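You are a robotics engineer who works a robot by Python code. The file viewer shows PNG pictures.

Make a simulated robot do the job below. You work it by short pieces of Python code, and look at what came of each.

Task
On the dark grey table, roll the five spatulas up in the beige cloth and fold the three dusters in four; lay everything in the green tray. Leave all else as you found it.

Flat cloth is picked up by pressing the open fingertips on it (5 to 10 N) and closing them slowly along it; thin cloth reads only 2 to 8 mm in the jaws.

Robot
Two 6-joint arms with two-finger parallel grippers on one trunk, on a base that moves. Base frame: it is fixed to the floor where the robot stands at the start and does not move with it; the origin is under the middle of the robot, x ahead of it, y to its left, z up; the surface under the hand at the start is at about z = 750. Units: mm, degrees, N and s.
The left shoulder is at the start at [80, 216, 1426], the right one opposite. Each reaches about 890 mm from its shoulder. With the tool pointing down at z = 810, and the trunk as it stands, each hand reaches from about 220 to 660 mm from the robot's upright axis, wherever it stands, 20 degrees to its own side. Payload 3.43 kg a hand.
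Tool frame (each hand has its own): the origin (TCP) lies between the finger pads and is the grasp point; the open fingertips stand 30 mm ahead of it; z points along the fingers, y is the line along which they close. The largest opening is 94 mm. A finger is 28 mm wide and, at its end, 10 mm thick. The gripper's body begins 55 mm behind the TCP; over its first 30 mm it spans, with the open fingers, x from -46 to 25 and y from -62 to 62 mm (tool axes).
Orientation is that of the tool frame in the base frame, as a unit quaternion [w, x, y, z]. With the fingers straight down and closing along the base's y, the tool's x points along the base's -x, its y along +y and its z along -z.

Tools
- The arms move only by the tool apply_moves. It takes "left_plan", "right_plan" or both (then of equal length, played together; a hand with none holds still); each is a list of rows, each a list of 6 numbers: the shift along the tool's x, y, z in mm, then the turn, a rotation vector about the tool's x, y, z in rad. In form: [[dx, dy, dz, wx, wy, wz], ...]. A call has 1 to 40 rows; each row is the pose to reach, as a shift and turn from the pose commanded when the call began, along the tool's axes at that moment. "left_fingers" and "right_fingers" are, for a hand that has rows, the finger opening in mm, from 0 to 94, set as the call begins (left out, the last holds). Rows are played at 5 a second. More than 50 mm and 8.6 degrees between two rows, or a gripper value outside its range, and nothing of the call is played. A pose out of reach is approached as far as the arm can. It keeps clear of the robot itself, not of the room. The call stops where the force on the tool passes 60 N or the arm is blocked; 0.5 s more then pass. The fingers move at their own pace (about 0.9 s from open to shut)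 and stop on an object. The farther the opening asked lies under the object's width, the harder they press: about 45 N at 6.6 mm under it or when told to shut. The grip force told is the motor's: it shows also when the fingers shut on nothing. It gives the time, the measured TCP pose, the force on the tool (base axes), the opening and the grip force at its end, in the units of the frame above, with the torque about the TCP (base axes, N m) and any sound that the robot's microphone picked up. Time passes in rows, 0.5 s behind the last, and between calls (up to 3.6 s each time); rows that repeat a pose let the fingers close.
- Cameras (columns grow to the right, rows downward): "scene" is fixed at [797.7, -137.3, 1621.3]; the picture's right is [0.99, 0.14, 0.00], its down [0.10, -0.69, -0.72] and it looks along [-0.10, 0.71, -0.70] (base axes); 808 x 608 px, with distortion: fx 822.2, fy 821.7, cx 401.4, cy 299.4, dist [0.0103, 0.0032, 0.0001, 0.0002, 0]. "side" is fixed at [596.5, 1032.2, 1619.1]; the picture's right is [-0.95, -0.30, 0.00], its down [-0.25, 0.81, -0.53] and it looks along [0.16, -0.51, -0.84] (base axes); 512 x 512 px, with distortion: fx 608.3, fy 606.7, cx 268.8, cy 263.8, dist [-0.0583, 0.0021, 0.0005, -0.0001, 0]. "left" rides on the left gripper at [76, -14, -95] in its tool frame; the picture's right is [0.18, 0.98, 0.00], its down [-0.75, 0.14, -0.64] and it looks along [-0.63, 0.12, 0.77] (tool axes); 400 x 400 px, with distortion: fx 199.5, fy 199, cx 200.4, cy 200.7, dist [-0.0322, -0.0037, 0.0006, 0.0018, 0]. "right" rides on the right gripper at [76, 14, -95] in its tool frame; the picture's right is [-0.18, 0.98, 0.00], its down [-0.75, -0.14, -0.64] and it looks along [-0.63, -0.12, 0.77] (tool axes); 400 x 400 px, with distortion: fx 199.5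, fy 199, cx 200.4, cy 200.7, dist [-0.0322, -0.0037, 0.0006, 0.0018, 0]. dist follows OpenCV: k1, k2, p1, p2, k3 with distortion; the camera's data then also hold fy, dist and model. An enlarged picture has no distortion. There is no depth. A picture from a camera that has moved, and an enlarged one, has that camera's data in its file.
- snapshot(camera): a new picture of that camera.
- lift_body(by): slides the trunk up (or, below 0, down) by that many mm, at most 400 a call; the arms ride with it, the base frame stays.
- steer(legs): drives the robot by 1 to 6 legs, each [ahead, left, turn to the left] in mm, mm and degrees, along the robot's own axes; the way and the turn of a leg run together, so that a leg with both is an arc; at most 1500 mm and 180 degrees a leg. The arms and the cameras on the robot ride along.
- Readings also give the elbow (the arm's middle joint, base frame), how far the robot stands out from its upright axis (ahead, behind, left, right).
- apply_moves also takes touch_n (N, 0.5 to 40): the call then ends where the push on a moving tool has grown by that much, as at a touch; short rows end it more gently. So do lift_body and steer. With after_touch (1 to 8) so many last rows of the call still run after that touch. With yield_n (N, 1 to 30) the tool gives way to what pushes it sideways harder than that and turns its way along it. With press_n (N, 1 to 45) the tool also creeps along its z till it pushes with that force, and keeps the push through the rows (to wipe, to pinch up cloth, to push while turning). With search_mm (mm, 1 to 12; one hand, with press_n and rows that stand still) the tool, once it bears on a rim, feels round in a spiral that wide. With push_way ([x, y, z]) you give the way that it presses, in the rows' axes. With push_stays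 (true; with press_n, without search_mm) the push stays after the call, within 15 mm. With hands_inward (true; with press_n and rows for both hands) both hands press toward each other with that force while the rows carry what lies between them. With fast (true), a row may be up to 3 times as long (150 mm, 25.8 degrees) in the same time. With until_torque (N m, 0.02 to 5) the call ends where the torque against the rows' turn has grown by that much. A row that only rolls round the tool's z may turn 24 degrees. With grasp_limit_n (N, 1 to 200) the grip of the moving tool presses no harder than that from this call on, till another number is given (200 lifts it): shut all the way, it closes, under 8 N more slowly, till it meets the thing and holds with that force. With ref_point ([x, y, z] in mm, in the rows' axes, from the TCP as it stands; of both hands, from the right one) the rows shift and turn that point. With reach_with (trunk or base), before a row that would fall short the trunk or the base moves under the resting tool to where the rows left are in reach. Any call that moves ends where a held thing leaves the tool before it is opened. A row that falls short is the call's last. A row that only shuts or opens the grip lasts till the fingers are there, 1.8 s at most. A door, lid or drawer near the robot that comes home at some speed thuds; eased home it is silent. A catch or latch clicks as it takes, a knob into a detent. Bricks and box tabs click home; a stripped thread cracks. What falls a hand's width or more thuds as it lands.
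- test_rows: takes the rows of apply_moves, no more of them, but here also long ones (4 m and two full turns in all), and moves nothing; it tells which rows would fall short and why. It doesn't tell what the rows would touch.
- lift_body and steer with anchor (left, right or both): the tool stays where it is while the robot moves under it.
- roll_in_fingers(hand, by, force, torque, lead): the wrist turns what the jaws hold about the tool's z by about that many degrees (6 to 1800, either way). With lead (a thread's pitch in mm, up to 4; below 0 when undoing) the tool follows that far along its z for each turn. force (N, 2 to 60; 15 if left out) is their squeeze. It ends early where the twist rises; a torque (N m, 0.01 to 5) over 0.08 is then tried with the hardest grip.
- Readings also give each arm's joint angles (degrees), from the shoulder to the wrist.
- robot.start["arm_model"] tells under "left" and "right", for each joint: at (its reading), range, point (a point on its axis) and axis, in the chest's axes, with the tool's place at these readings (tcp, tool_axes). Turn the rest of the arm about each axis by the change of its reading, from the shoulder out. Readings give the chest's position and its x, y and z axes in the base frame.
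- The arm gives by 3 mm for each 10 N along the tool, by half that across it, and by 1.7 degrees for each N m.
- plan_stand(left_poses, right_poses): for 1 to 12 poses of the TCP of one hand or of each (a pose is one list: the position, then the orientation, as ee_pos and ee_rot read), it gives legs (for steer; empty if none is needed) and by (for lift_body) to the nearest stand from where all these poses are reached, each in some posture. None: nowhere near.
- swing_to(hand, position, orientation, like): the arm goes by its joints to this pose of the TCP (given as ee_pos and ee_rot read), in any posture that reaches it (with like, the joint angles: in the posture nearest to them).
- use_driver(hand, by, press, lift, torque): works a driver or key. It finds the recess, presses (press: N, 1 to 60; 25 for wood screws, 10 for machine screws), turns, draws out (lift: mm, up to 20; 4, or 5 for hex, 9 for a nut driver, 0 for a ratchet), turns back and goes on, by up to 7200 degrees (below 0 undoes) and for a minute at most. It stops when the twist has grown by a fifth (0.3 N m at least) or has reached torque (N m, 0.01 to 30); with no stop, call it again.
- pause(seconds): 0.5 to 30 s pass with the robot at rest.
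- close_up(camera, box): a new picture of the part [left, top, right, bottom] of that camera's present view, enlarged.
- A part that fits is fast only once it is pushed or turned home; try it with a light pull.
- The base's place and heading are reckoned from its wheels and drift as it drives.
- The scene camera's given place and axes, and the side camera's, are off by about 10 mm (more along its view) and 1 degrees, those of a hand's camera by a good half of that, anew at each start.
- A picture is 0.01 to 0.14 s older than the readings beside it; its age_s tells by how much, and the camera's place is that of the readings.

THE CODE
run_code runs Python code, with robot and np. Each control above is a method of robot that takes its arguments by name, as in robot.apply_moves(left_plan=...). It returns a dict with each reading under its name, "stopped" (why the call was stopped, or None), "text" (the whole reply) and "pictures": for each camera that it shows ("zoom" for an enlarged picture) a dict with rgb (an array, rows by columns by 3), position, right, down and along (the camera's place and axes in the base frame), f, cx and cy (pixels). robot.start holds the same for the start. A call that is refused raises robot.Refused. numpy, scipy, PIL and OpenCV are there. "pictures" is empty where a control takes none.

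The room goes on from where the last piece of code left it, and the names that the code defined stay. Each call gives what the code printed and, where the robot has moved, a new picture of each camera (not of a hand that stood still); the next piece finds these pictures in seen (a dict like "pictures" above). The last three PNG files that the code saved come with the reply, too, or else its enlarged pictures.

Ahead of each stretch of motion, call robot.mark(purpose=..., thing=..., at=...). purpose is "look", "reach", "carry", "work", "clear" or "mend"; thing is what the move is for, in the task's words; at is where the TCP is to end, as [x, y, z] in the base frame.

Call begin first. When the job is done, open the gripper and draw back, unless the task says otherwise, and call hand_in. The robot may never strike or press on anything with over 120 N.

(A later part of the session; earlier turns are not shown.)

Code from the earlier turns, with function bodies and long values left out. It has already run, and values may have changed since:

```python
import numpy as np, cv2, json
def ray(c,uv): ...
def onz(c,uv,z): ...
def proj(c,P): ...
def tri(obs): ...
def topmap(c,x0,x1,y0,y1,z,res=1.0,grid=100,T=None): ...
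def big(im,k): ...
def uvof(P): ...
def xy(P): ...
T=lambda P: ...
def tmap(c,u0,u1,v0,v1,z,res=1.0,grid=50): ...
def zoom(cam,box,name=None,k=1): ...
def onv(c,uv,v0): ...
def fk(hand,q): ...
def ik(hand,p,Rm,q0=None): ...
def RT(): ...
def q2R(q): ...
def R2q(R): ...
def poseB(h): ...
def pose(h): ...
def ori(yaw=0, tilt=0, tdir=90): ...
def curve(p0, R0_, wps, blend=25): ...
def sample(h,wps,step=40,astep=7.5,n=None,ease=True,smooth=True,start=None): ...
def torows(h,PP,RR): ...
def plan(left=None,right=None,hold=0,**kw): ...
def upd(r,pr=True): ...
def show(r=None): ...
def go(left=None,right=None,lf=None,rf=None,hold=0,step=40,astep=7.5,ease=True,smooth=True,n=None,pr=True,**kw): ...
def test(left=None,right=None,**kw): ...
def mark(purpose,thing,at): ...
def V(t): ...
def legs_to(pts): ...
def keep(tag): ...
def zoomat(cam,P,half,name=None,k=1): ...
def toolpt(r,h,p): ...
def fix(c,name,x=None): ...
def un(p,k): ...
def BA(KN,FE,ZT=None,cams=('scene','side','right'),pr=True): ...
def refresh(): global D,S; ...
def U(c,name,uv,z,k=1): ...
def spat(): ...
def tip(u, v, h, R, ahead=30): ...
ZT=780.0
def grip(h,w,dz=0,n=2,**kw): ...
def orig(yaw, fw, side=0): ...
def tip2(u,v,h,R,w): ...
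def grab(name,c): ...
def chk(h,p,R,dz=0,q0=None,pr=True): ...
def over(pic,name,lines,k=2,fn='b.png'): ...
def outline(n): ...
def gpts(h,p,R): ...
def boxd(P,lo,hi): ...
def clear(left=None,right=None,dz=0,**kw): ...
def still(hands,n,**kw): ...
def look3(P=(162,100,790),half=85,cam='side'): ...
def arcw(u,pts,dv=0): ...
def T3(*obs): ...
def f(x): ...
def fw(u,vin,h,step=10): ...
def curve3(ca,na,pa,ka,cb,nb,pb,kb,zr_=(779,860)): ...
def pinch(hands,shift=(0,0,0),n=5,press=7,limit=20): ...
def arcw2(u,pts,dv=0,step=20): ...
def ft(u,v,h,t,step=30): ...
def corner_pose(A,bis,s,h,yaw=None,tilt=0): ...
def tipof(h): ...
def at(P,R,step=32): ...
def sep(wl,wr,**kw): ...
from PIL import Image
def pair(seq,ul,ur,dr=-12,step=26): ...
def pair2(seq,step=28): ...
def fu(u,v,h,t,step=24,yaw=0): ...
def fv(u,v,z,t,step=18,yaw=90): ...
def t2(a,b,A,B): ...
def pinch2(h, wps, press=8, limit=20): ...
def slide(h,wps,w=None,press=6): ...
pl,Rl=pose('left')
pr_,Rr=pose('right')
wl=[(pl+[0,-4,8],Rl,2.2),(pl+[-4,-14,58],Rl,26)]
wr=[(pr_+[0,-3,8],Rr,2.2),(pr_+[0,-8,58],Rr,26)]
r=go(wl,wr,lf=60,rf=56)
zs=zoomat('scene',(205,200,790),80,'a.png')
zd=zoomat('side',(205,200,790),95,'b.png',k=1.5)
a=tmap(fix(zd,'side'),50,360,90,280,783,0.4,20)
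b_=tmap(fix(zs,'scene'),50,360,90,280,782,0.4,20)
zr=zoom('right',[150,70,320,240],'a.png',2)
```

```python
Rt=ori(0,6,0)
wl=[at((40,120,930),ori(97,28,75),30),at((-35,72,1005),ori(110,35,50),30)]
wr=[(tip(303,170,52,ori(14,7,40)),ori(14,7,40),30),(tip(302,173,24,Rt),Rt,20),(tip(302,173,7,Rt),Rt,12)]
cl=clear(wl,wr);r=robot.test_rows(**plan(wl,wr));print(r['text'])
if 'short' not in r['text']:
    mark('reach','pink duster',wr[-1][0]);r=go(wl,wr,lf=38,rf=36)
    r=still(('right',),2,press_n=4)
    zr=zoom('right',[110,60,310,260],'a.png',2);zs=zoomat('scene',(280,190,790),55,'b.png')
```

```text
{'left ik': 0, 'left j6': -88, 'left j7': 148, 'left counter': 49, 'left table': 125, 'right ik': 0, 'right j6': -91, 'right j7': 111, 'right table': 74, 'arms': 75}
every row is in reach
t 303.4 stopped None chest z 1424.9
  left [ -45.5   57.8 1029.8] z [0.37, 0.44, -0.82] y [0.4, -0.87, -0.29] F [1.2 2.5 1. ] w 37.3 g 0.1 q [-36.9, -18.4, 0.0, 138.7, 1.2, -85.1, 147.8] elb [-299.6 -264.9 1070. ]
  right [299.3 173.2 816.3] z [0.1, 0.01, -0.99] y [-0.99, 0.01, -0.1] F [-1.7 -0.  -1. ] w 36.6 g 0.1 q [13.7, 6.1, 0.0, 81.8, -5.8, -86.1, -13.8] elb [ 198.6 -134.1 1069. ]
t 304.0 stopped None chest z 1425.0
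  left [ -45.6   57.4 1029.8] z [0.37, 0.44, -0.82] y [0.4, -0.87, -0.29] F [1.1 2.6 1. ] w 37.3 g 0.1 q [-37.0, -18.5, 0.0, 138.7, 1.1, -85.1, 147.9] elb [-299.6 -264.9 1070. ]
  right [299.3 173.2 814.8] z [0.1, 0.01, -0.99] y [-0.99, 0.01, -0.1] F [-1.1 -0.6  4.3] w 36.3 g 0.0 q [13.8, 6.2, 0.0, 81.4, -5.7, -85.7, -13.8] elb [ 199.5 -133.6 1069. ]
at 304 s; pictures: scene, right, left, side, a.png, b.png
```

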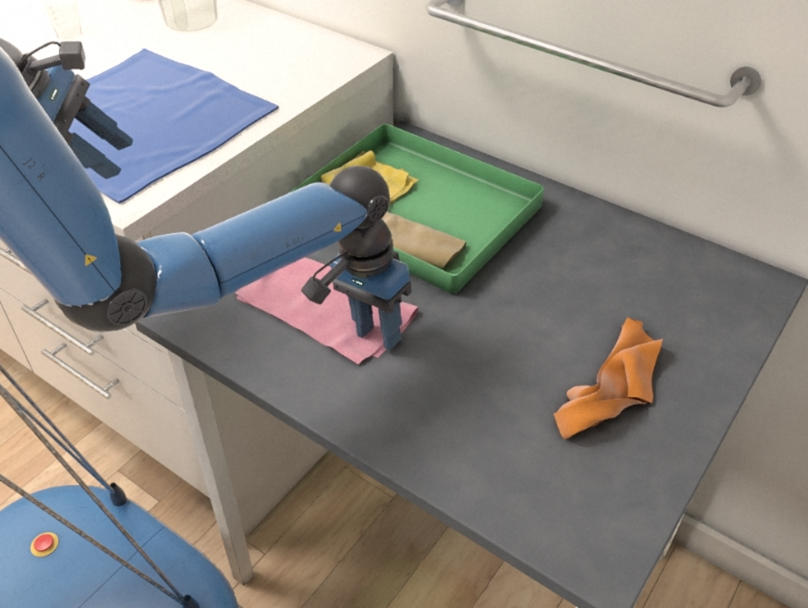

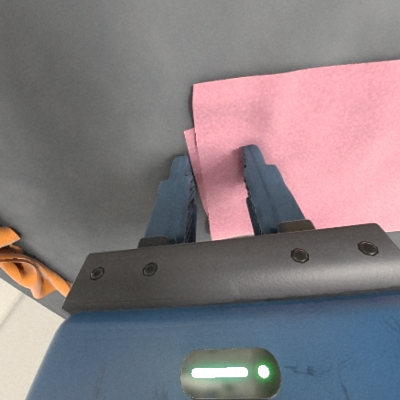

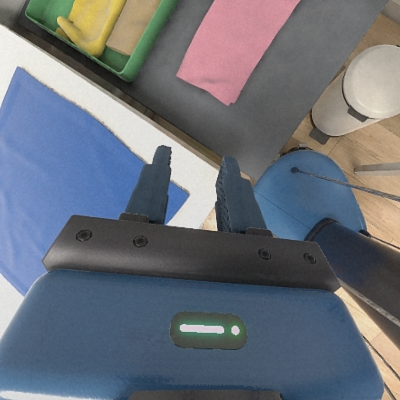

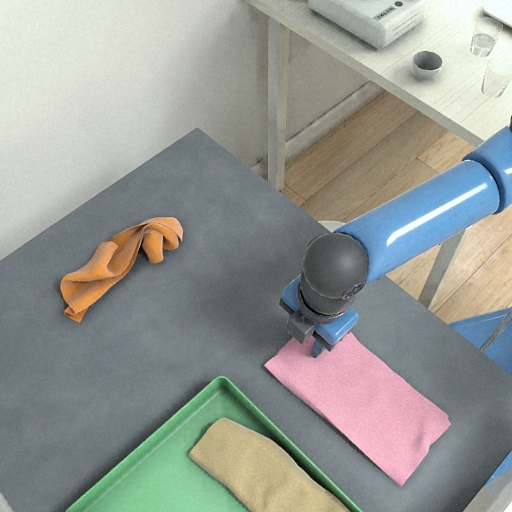

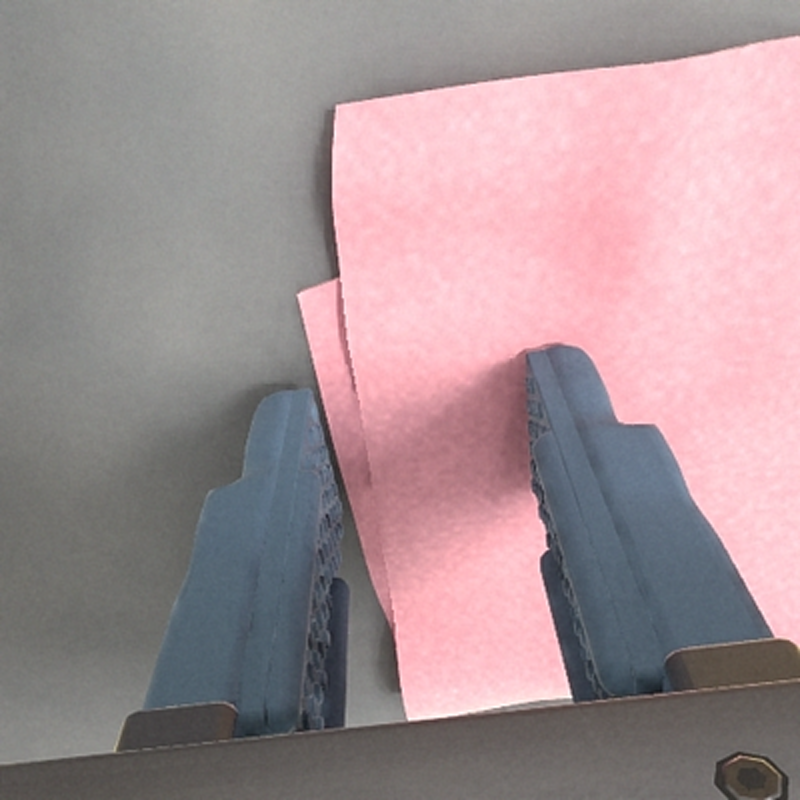

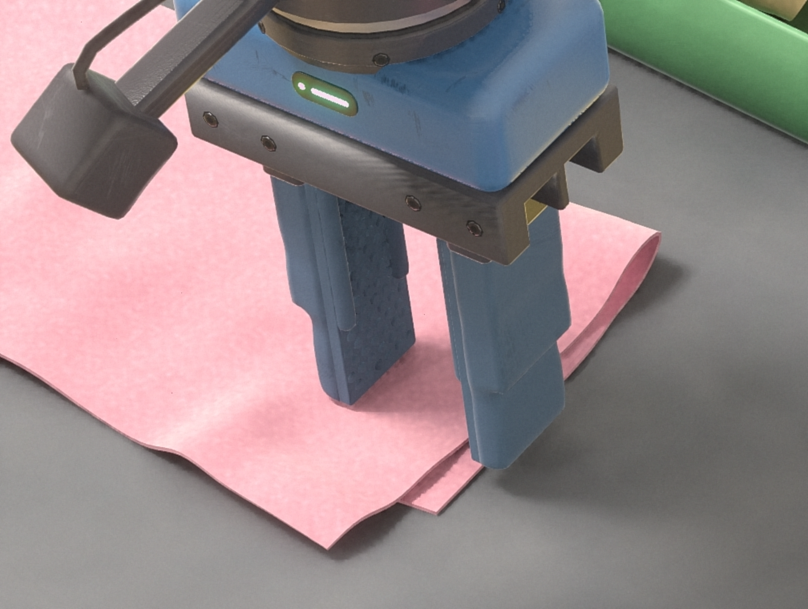

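```python
w=[(np.array([-4,23,0])*f,Rt) for f in (0.12,0.35,0.62,0.88,1.0)]
mark('work','pink duster',pose('right')[0]+[-4,23,0]);r=slide('right',w,None,4)
zr=zoom('right',[110,60,310,260],'a.png',2);zs=zoomat('scene',(280,190,790),55,'b.png')
Image.fromarray(tmap(fix(zr,'right'),250,350,110,250,782,0.2,10)).save('c.png')
```

```text
t 305.3 stopped None chest z 1425.0
  left [ -45.8   57.3 1029.8] z [0.37, 0.44, -0.82] y [0.4, -0.87, -0.29] F [1.1 2.7 1.1] w 37.3 g 0.1 q [-37.0, -18.5, 0.0, 138.7, 1.1, -85.1, 147.9] elb [-299.6 -264.9 1070. ]
  right [295.9 195.6 814.6] z [0.1, -0.01, -1.0] y [-1.0, 0.0, -0.1] F [-0.6 -0.2  4.8] w 36.3 g 0.1 q [12.6, 10.2, 0.0, 76.2, -5.6, -85.5, -12.7] elb [ 203.4 -109.7 1075. ]
at 305 s; pictures: scene, right, side, a.png, b.png, c.png
```

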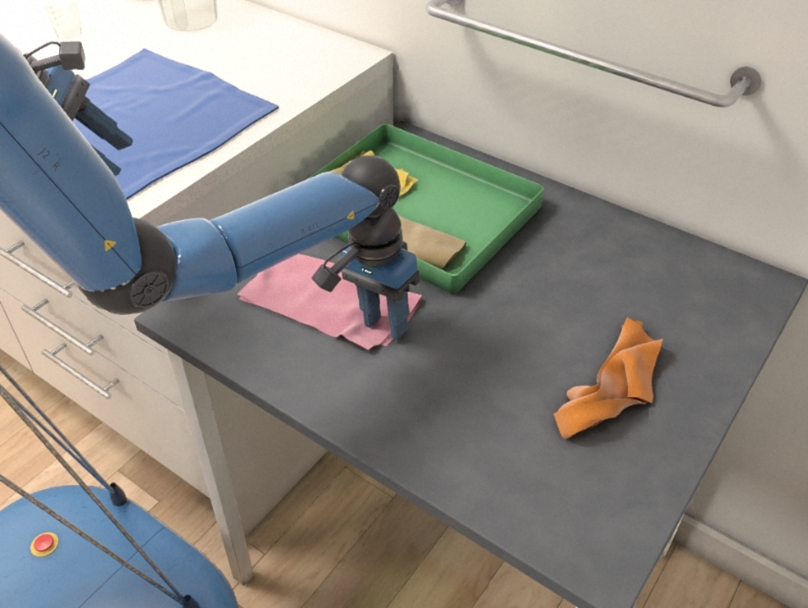

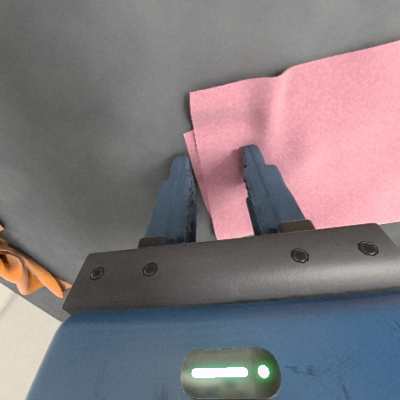

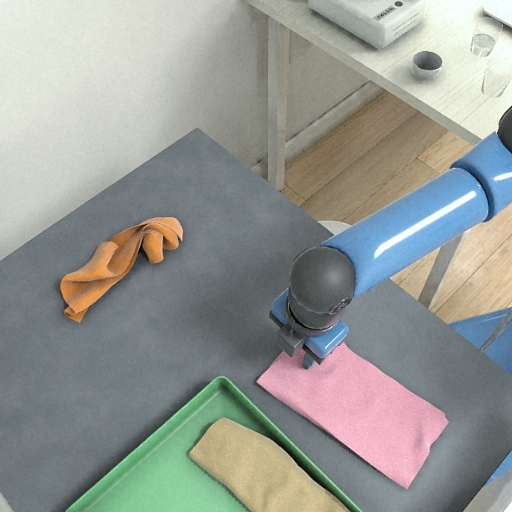

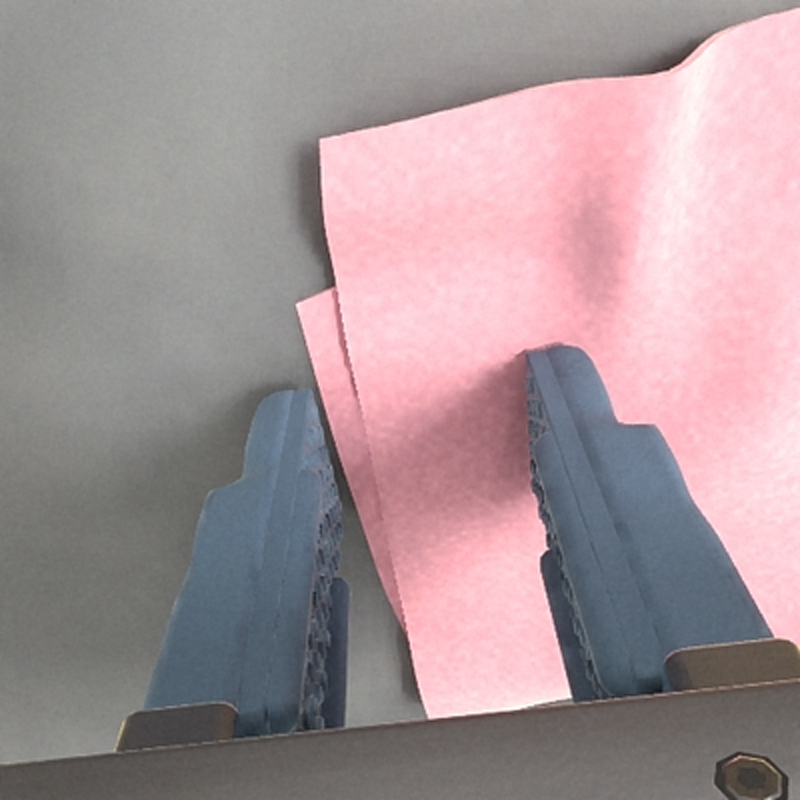

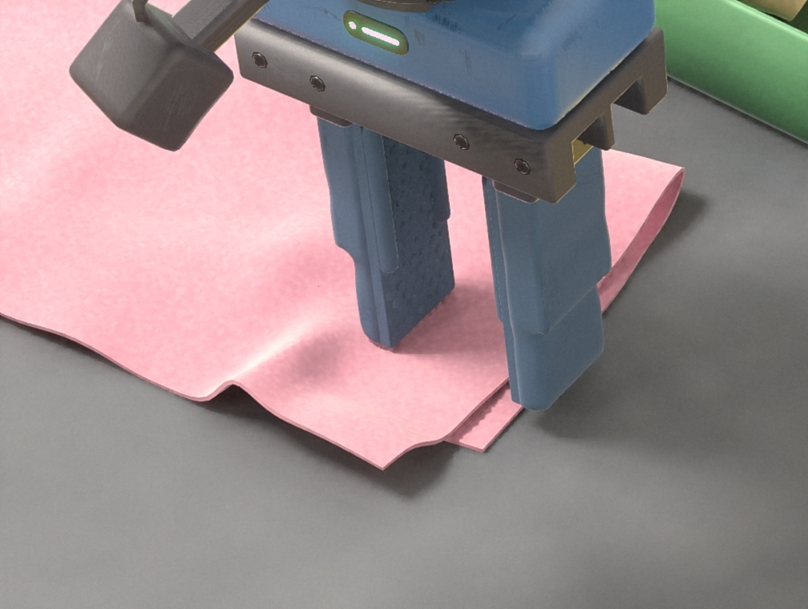

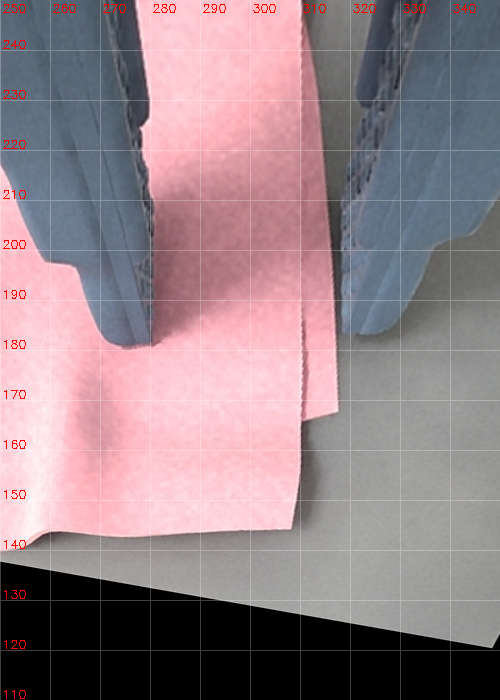

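```python
R1=ori(3,1.2,180);p,R=pose('right')
pp=tip(294.6,203,3.5,R1)
wr=[(p+[-1,2,6],ori(1,3,0),6),(pp+[0,0,3],R1,6),(pp,R1,6)]
mark('reach','pink duster',pp);r=go(None,wr,ease=False)
r=still(('right',),3,press_n=9)
zr=zoom('right',[140,90,290,240],'a.png',2);zd=zoomat('side',(205,200,790),95,'b.png',k=1.5)
Image.fromarray(tmap(fix(zd,'side'),50,360,90,300,783,0.4,20)).save('c.png')
```

```text
t 306.2 stopped None chest z 1424.9
  left [ -45.4   57.6 1029.8] z [0.37, 0.44, -0.82] y [0.4, -0.87, -0.29] F [0.7 2.3 1.2] w 37.3 g 0.0 q [-37.0, -18.5, 0.0, 138.7, 1.1, -85.2, 147.9] elb [-299.6 -264.9 1070. ]
  right [294.7 204.  812.4] z [-0.01, 0.01, -1.0] y [-1.0, -0.05, 0.01] F [-1.7  0.1  0.5] w 36.6 g 0.0 q [15.2, 12.2, 0.0, 73.4, 0.8, -85.6, -19.1] elb [ 210.9  -98.6 1079. ]
t 307.0 stopped None chest z 1425.1
  left [ -46.1   56.5 1029.9] z [0.37, 0.44, -0.82] y [0.4, -0.87, -0.29] F [0.6 2.5 1. ] w 37.3 g 0.0 q [-37.0, -18.5, 0.0, 138.7, 1.1, -85.1, 147.9] elb [-299.6 -264.9 1070. ]
  right [294.7 204.1 811.8] z [-0.01, 0.0, -1.0] y [-1.0, -0.05, 0.01] F [-2.1 -1.4  9.7] w 36.3 g 0.1 q [15.2, 12.5, 0.0, 72.8, 0.7, -85.2, -19.0] elb [ 211.3  -97.3 1079. ]
at 307 s; pictures: scene, right, side, a.png, b.png, c.png
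```

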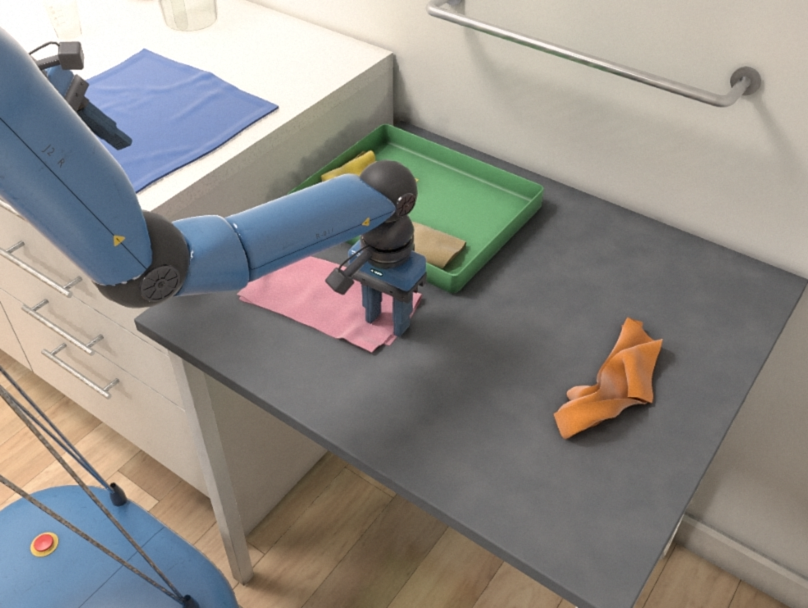

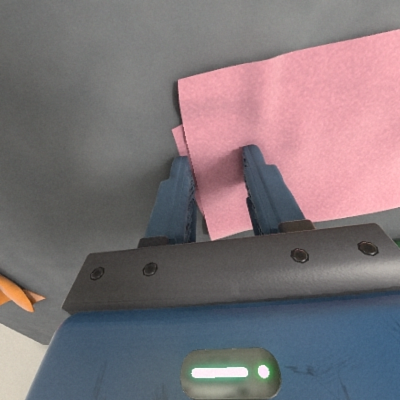

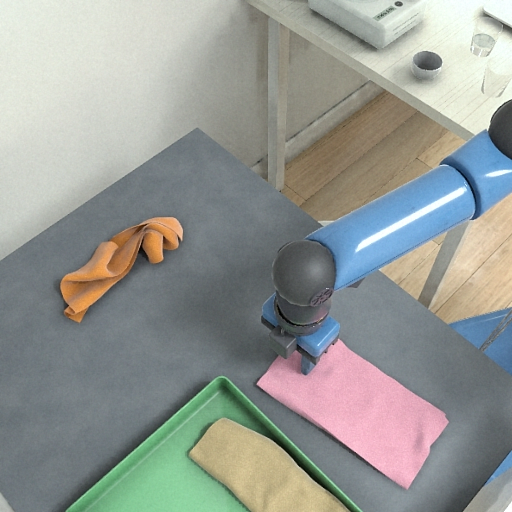

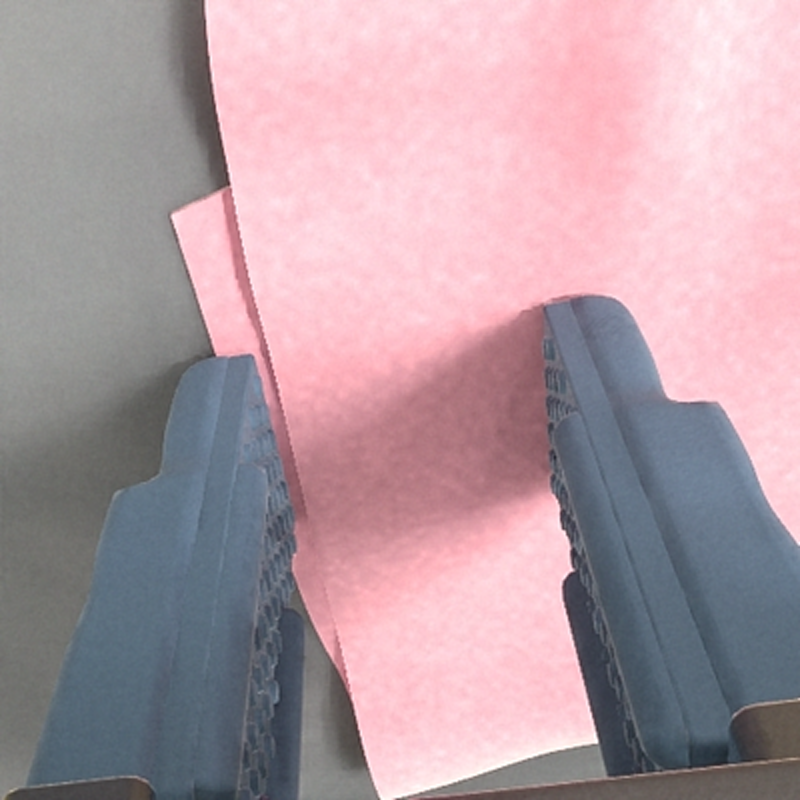

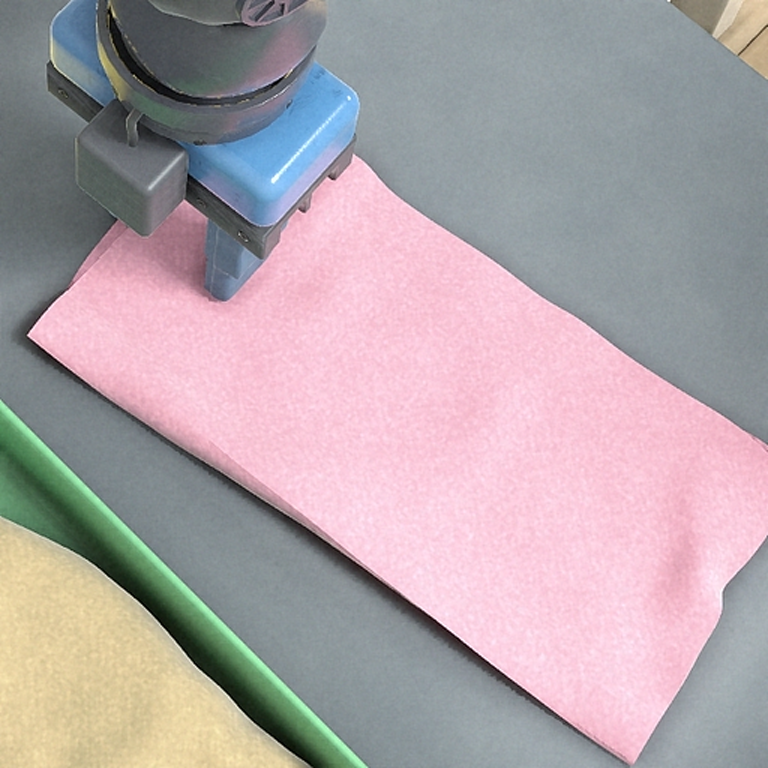

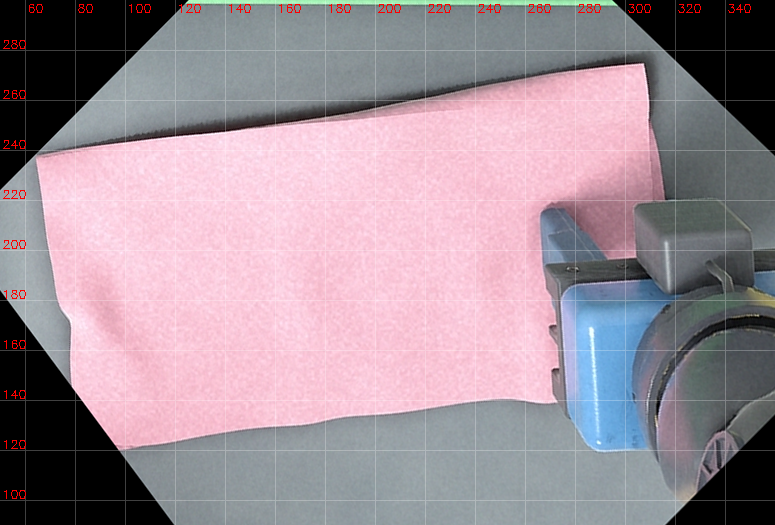

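```python
mark('work','pink duster',pose('right')[0]+[-9,0,0]);r=pinch(['right'],shift=(-9,-0.5,0),n=9,press=9)
zr=zoom('right',[130,60,300,230],'a.png',2);z1=zoomat('scene',(290,205,790),45,'b.png');zd=zoomat('side',(205,200,790),95,'c.png',k=1.5)
```

```text
t 309.3 stopped None chest z 1424.9
  left [ -45.8   56.8 1029.9] z [0.37, 0.44, -0.82] y [0.4, -0.87, -0.29] F [0.5 2.6 1. ] w 37.3 g 0.1 q [-37.0, -18.5, 0.0, 138.7, 1.1, -85.1, 147.9] elb [-299.6 -264.9 1070. ]
  right [286.2 204.1 811.9] z [-0.01, 0.0, -1.0] y [-1.0, -0.05, 0.01] F [ 0.6 -2.2  8.8] w 3.0 g 34.9 q [14.1, 12.1, 0.0, 73.4, 0.8, -85.6, -17.9] elb [ 208.7  -98.7 1079. ]
at 309 s; pictures: scene, right, side, a.png, b.png, c.png
```

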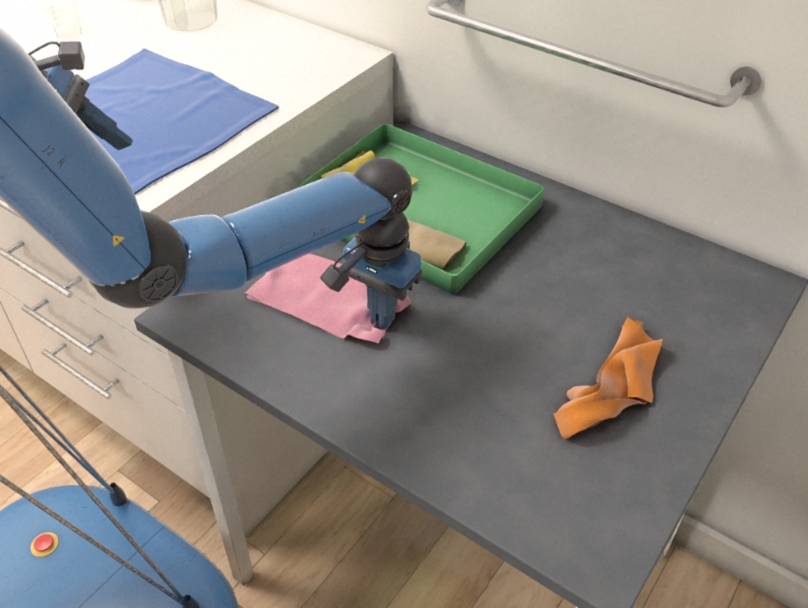

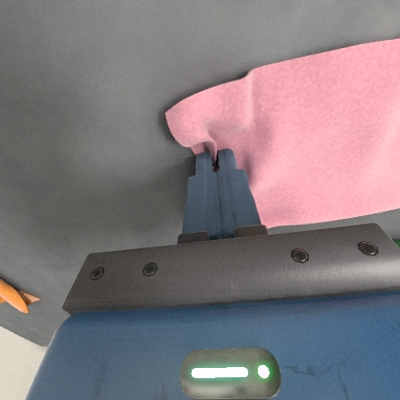

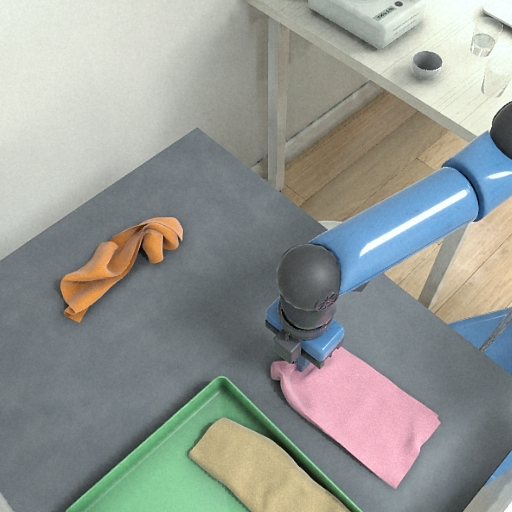

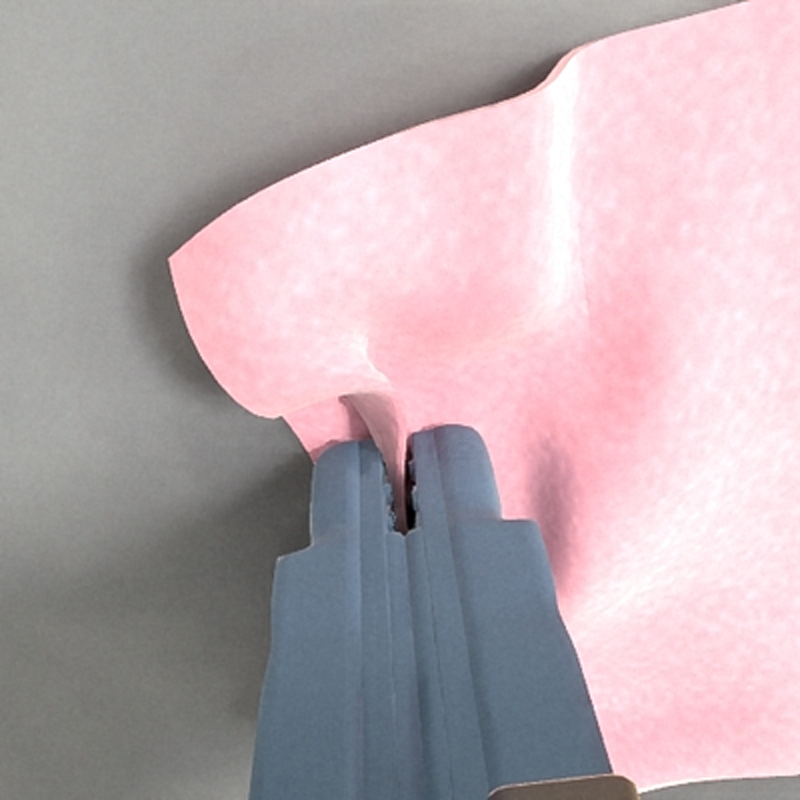

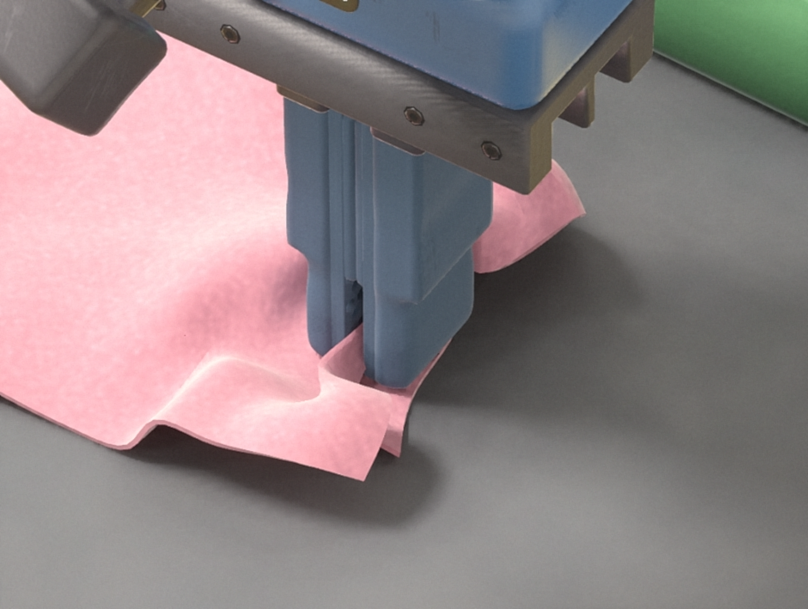

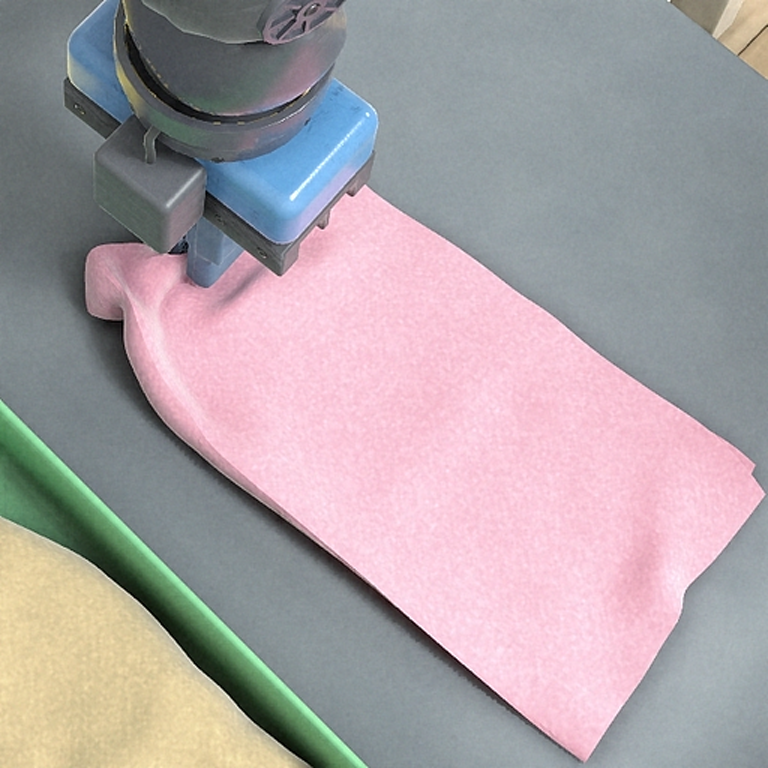

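```python
p,R=pose('right')
wr=[(p+[0,0,11],R,7),(p+[-8,11,15],R,9),(p+[-15,21,11],R,9)]
mark('mend','pink duster',wr[-1][0]);r=go(None,wr)
zr=zoom('right',[110,40,310,240],'a.png',2);z1=zoomat('scene',(285,215,790),50,'b.png');zd=zoomat('side',(205,200,790),95,'c.png',k=1.5)
```

```text
t 310.9 stopped None chest z 1424.9
  left [ -45.5   57.6 1029.8] z [0.37, 0.44, -0.82] y [0.4, -0.87, -0.29] F [0.3 2.5 1.1] w 37.3 g 0.1 q [-37.0, -18.5, 0.0, 138.7, 1.1, -85.2, 147.9] elb [-299.6 -264.9 1070. ]
  right [270.9 224.6 818.8] z [-0.01, 0.0, -1.0] y [-1.0, -0.05, 0.01] F [-1.2  0.5  1. ] w 3.3 g 18.9 q [11.5, 14.6, 0.0, 71.2, 0.8, -85.9, -15.3] elb [ 206.6  -82.7 1084. ]
at 311 s; pictures: scene, right, side, a.png, b.png, c.png
```

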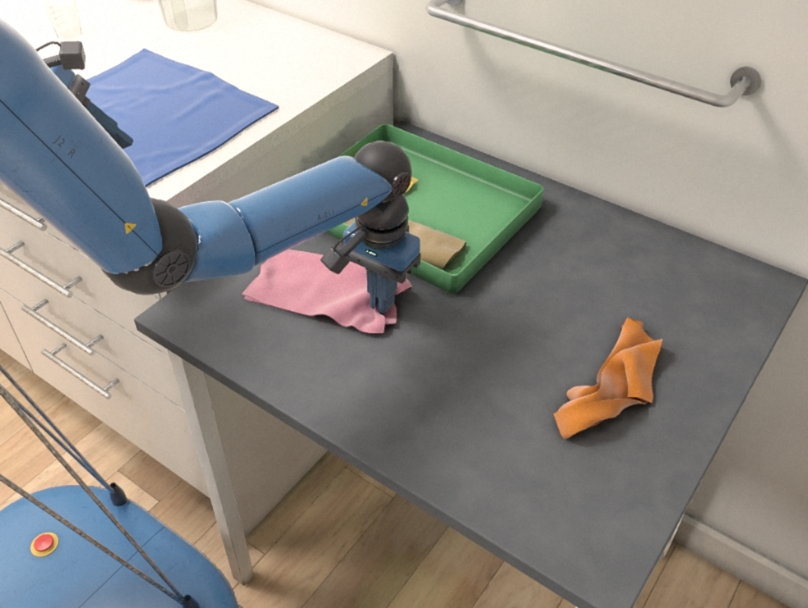

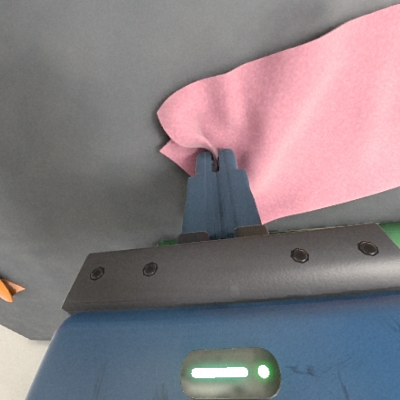

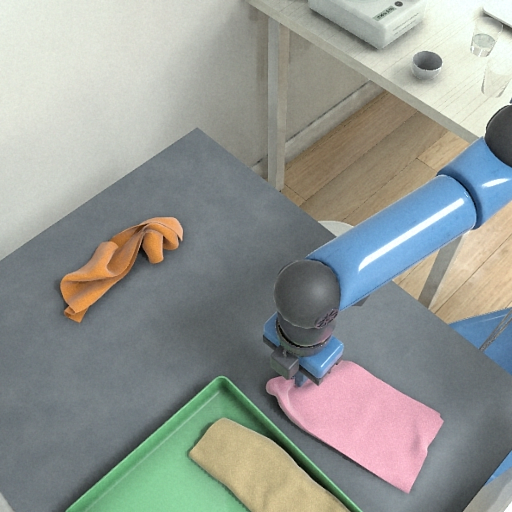

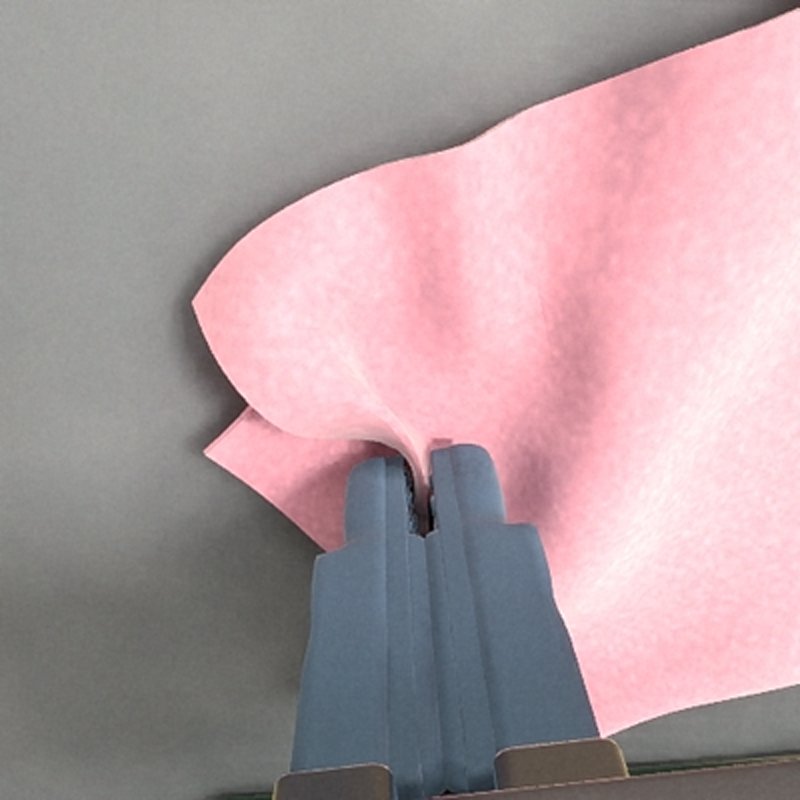

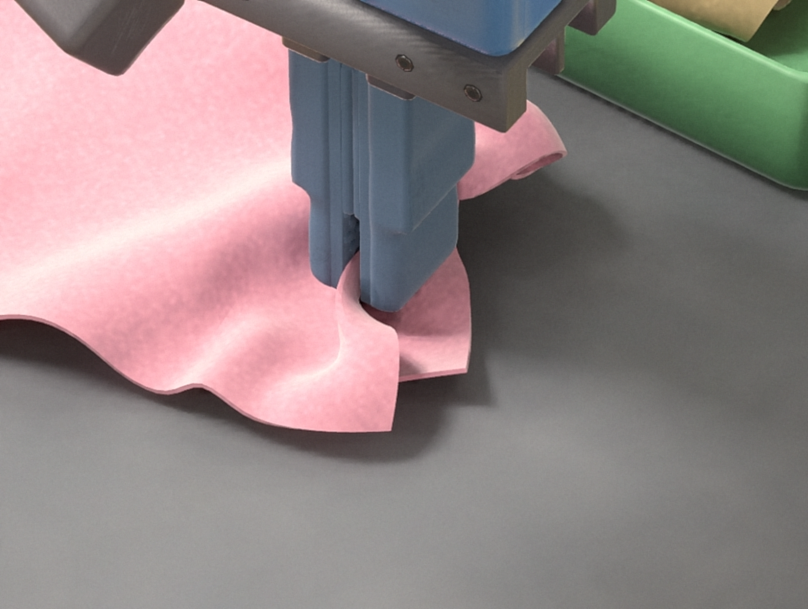

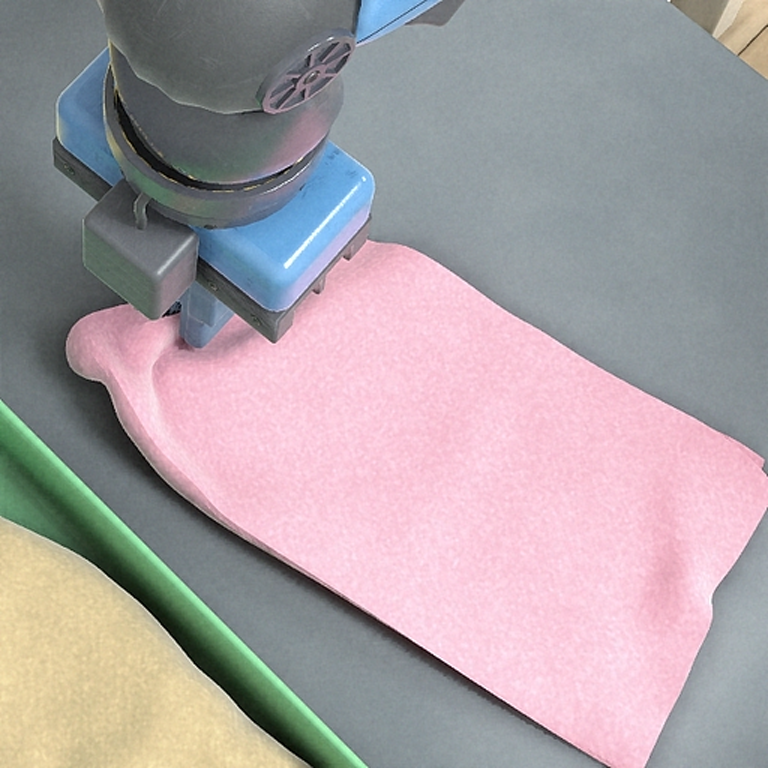

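```python
zd=zoomat('side',(185,200,790),105,'c.png',k=1.5)
Image.fromarray(tmap(fix(zd,'side'),30,340,90,310,783,0.4,20)).save('a.png')
```

```text
at 311 s; pictures: c.png, a.png
```

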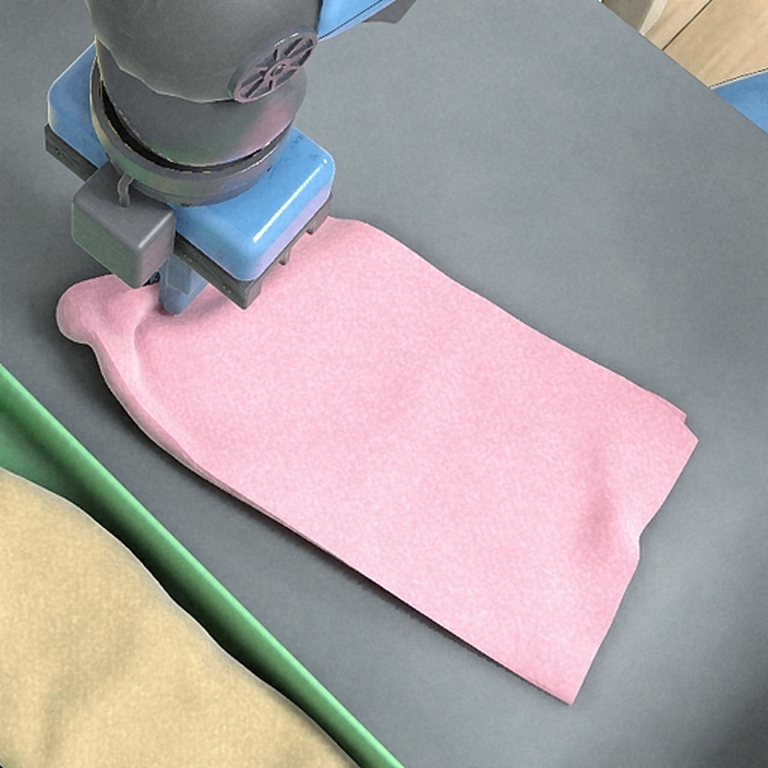

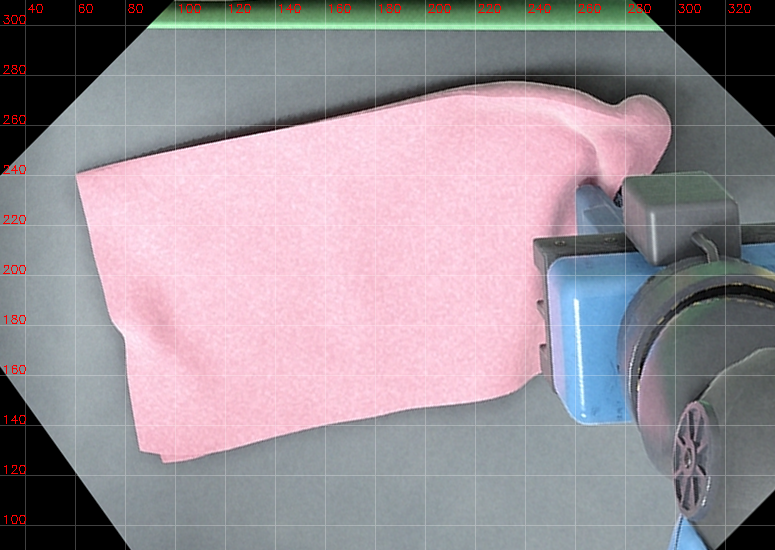

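```python
th=12.5;av=np.array([np.cos(np.radians(th)),np.sin(np.radians(th))]);nv=np.array([-av[1],av[0]])
def fa(a,n,h,t,yaw=None,step=24):
    c=av*a+nv*n;R=ori(th if yaw is None else yaw,abs(t),th if t>=0 else th+180);return at((c[0],c[1],ZT+h),R,step)
W=[fa(304,159,30,0,6),fa(274,157,55,4,11),fa(232,156,68,11),fa(190,156,60,18),fa(163,156,39,23),fa(151,156,22,25)]
cl=clear(None,W);r=robot.test_rows(**plan(None,W));print(r['text'])
mark('work','pink duster',W[-1][0]);r=go(None,W[:2])
zr=zoom('right',[90,20,330,260],'a.png',2);z1=zoomat('scene',(240,215,815),55,'b.png')
```

```text
{'right ik': 0, 'right j6': -96, 'right j7': 17, 'right table': 66, 'right counter': 23, 'arms': 35}
every row is in reach
t 312.0 stopped None chest z 1424.9
  left [ -45.7   57.7 1029.7] z [0.37, 0.44, -0.82] y [0.4, -0.87, -0.29] F [0.4 2.4 1.1] w 37.3 g 0.0 q [-37.0, -18.5, 0.0, 138.7, 1.1, -85.2, 147.9] elb [-299.6 -264.9 1070. ]
  right [231.3 211.2 864.4] z [0.06, 0.01, -1.0] y [-0.98, -0.19, -0.07] F [-2.   0.9 -0.3] w 3.3 g 18.9 q [4.6, 9.7, 0.0, 86.1, -3.6, -94.6, -16.6] elb [ 189.1 -110.8 1074. ]
at 312 s; pictures: scene, right, side, a.png, b.png
```

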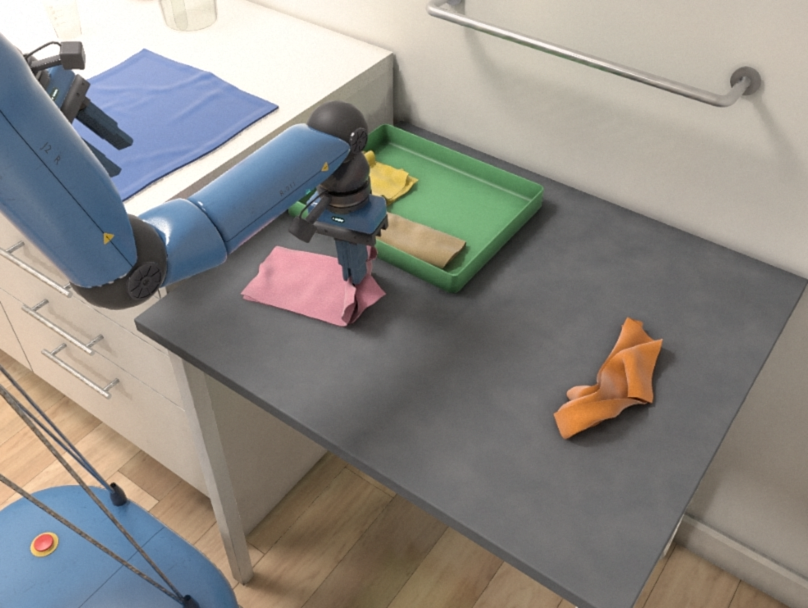

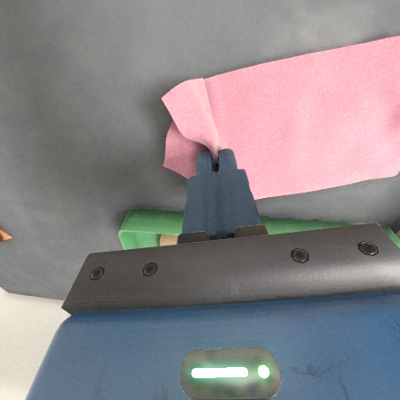

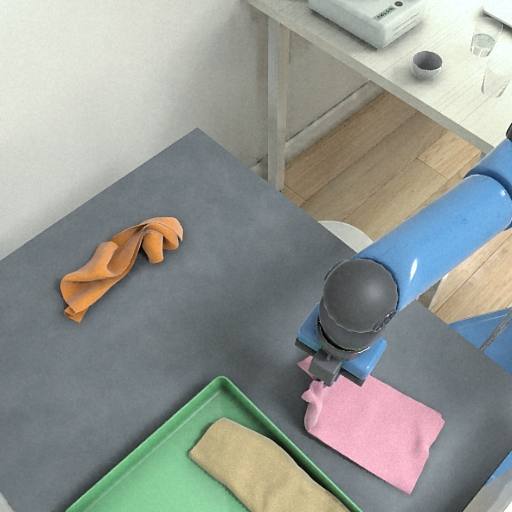

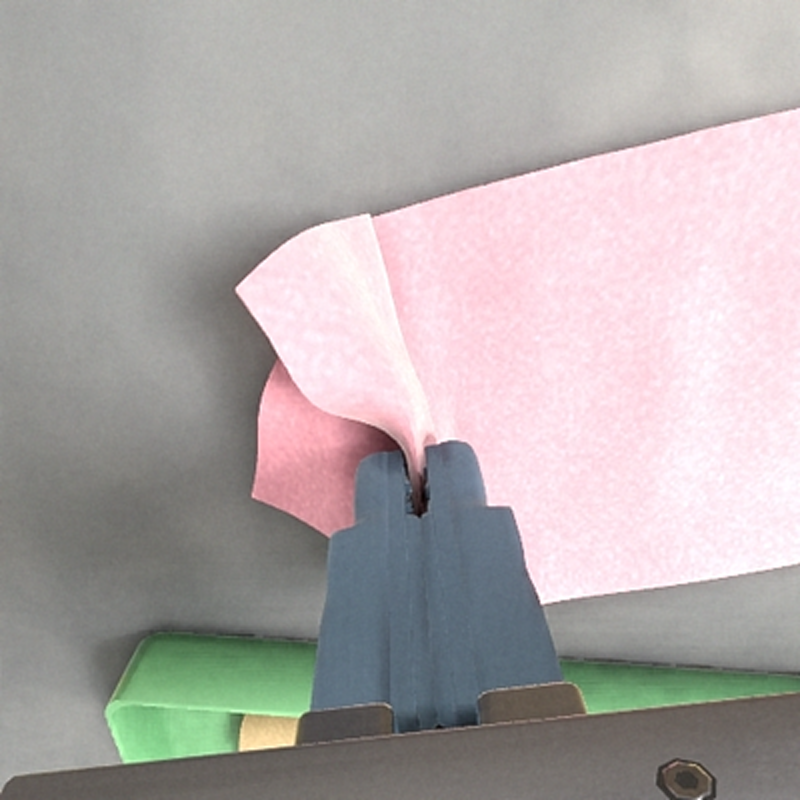

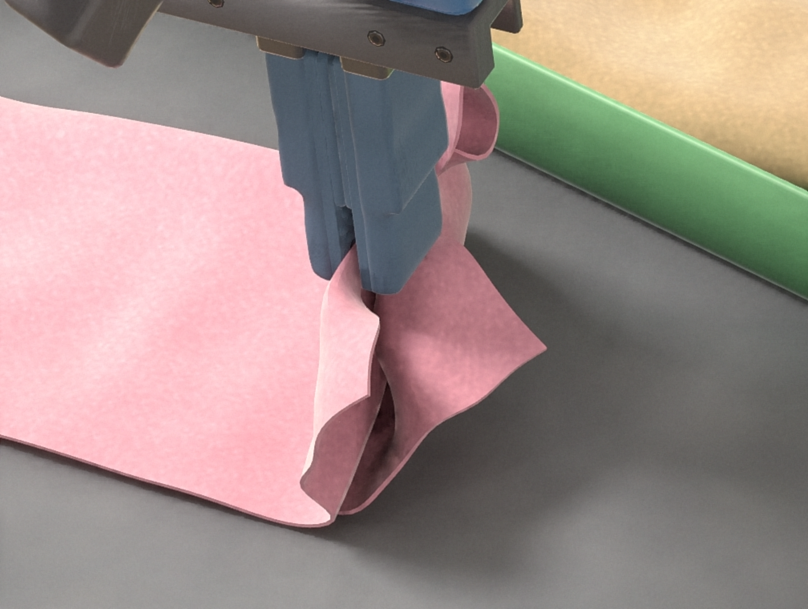

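```python
print('bottom corner',T3((z1,'scene',(546,348),1),(zr,'right',(252,496),2)))
print('top corner',T3((z1,'scene',(369,398),1),(zr,'right',(236,290),2)))
curve3(z1,'scene',[(520,318),(495,285),(475,258)],1,zr,'right',[(252,496),(290,512),(328,537),(360,570)],2,(780,870))
z2=zoomat('scene',(240,235,825),24,'a.png');zd=zoomat('side',(235,225,815),50,'b.png',k=1.6);zl=zoom('left',[190,0,330,140],'c.png',2)
```

```text
bottom corner (array([277.7, 223.6, 814.9]), [0.3, 0.3])
top corner (array([268.1, 166.1, 838.6]), [1.3, 1.3])
(520, 318) [266.  228.4 815.5] 0.0
(495, 285) [258.  228.7 822.5] 0.1
(475, 258) [253.1 227.  830.5] 0.1
at 312 s; pictures: a.png, b.png, c.png
```

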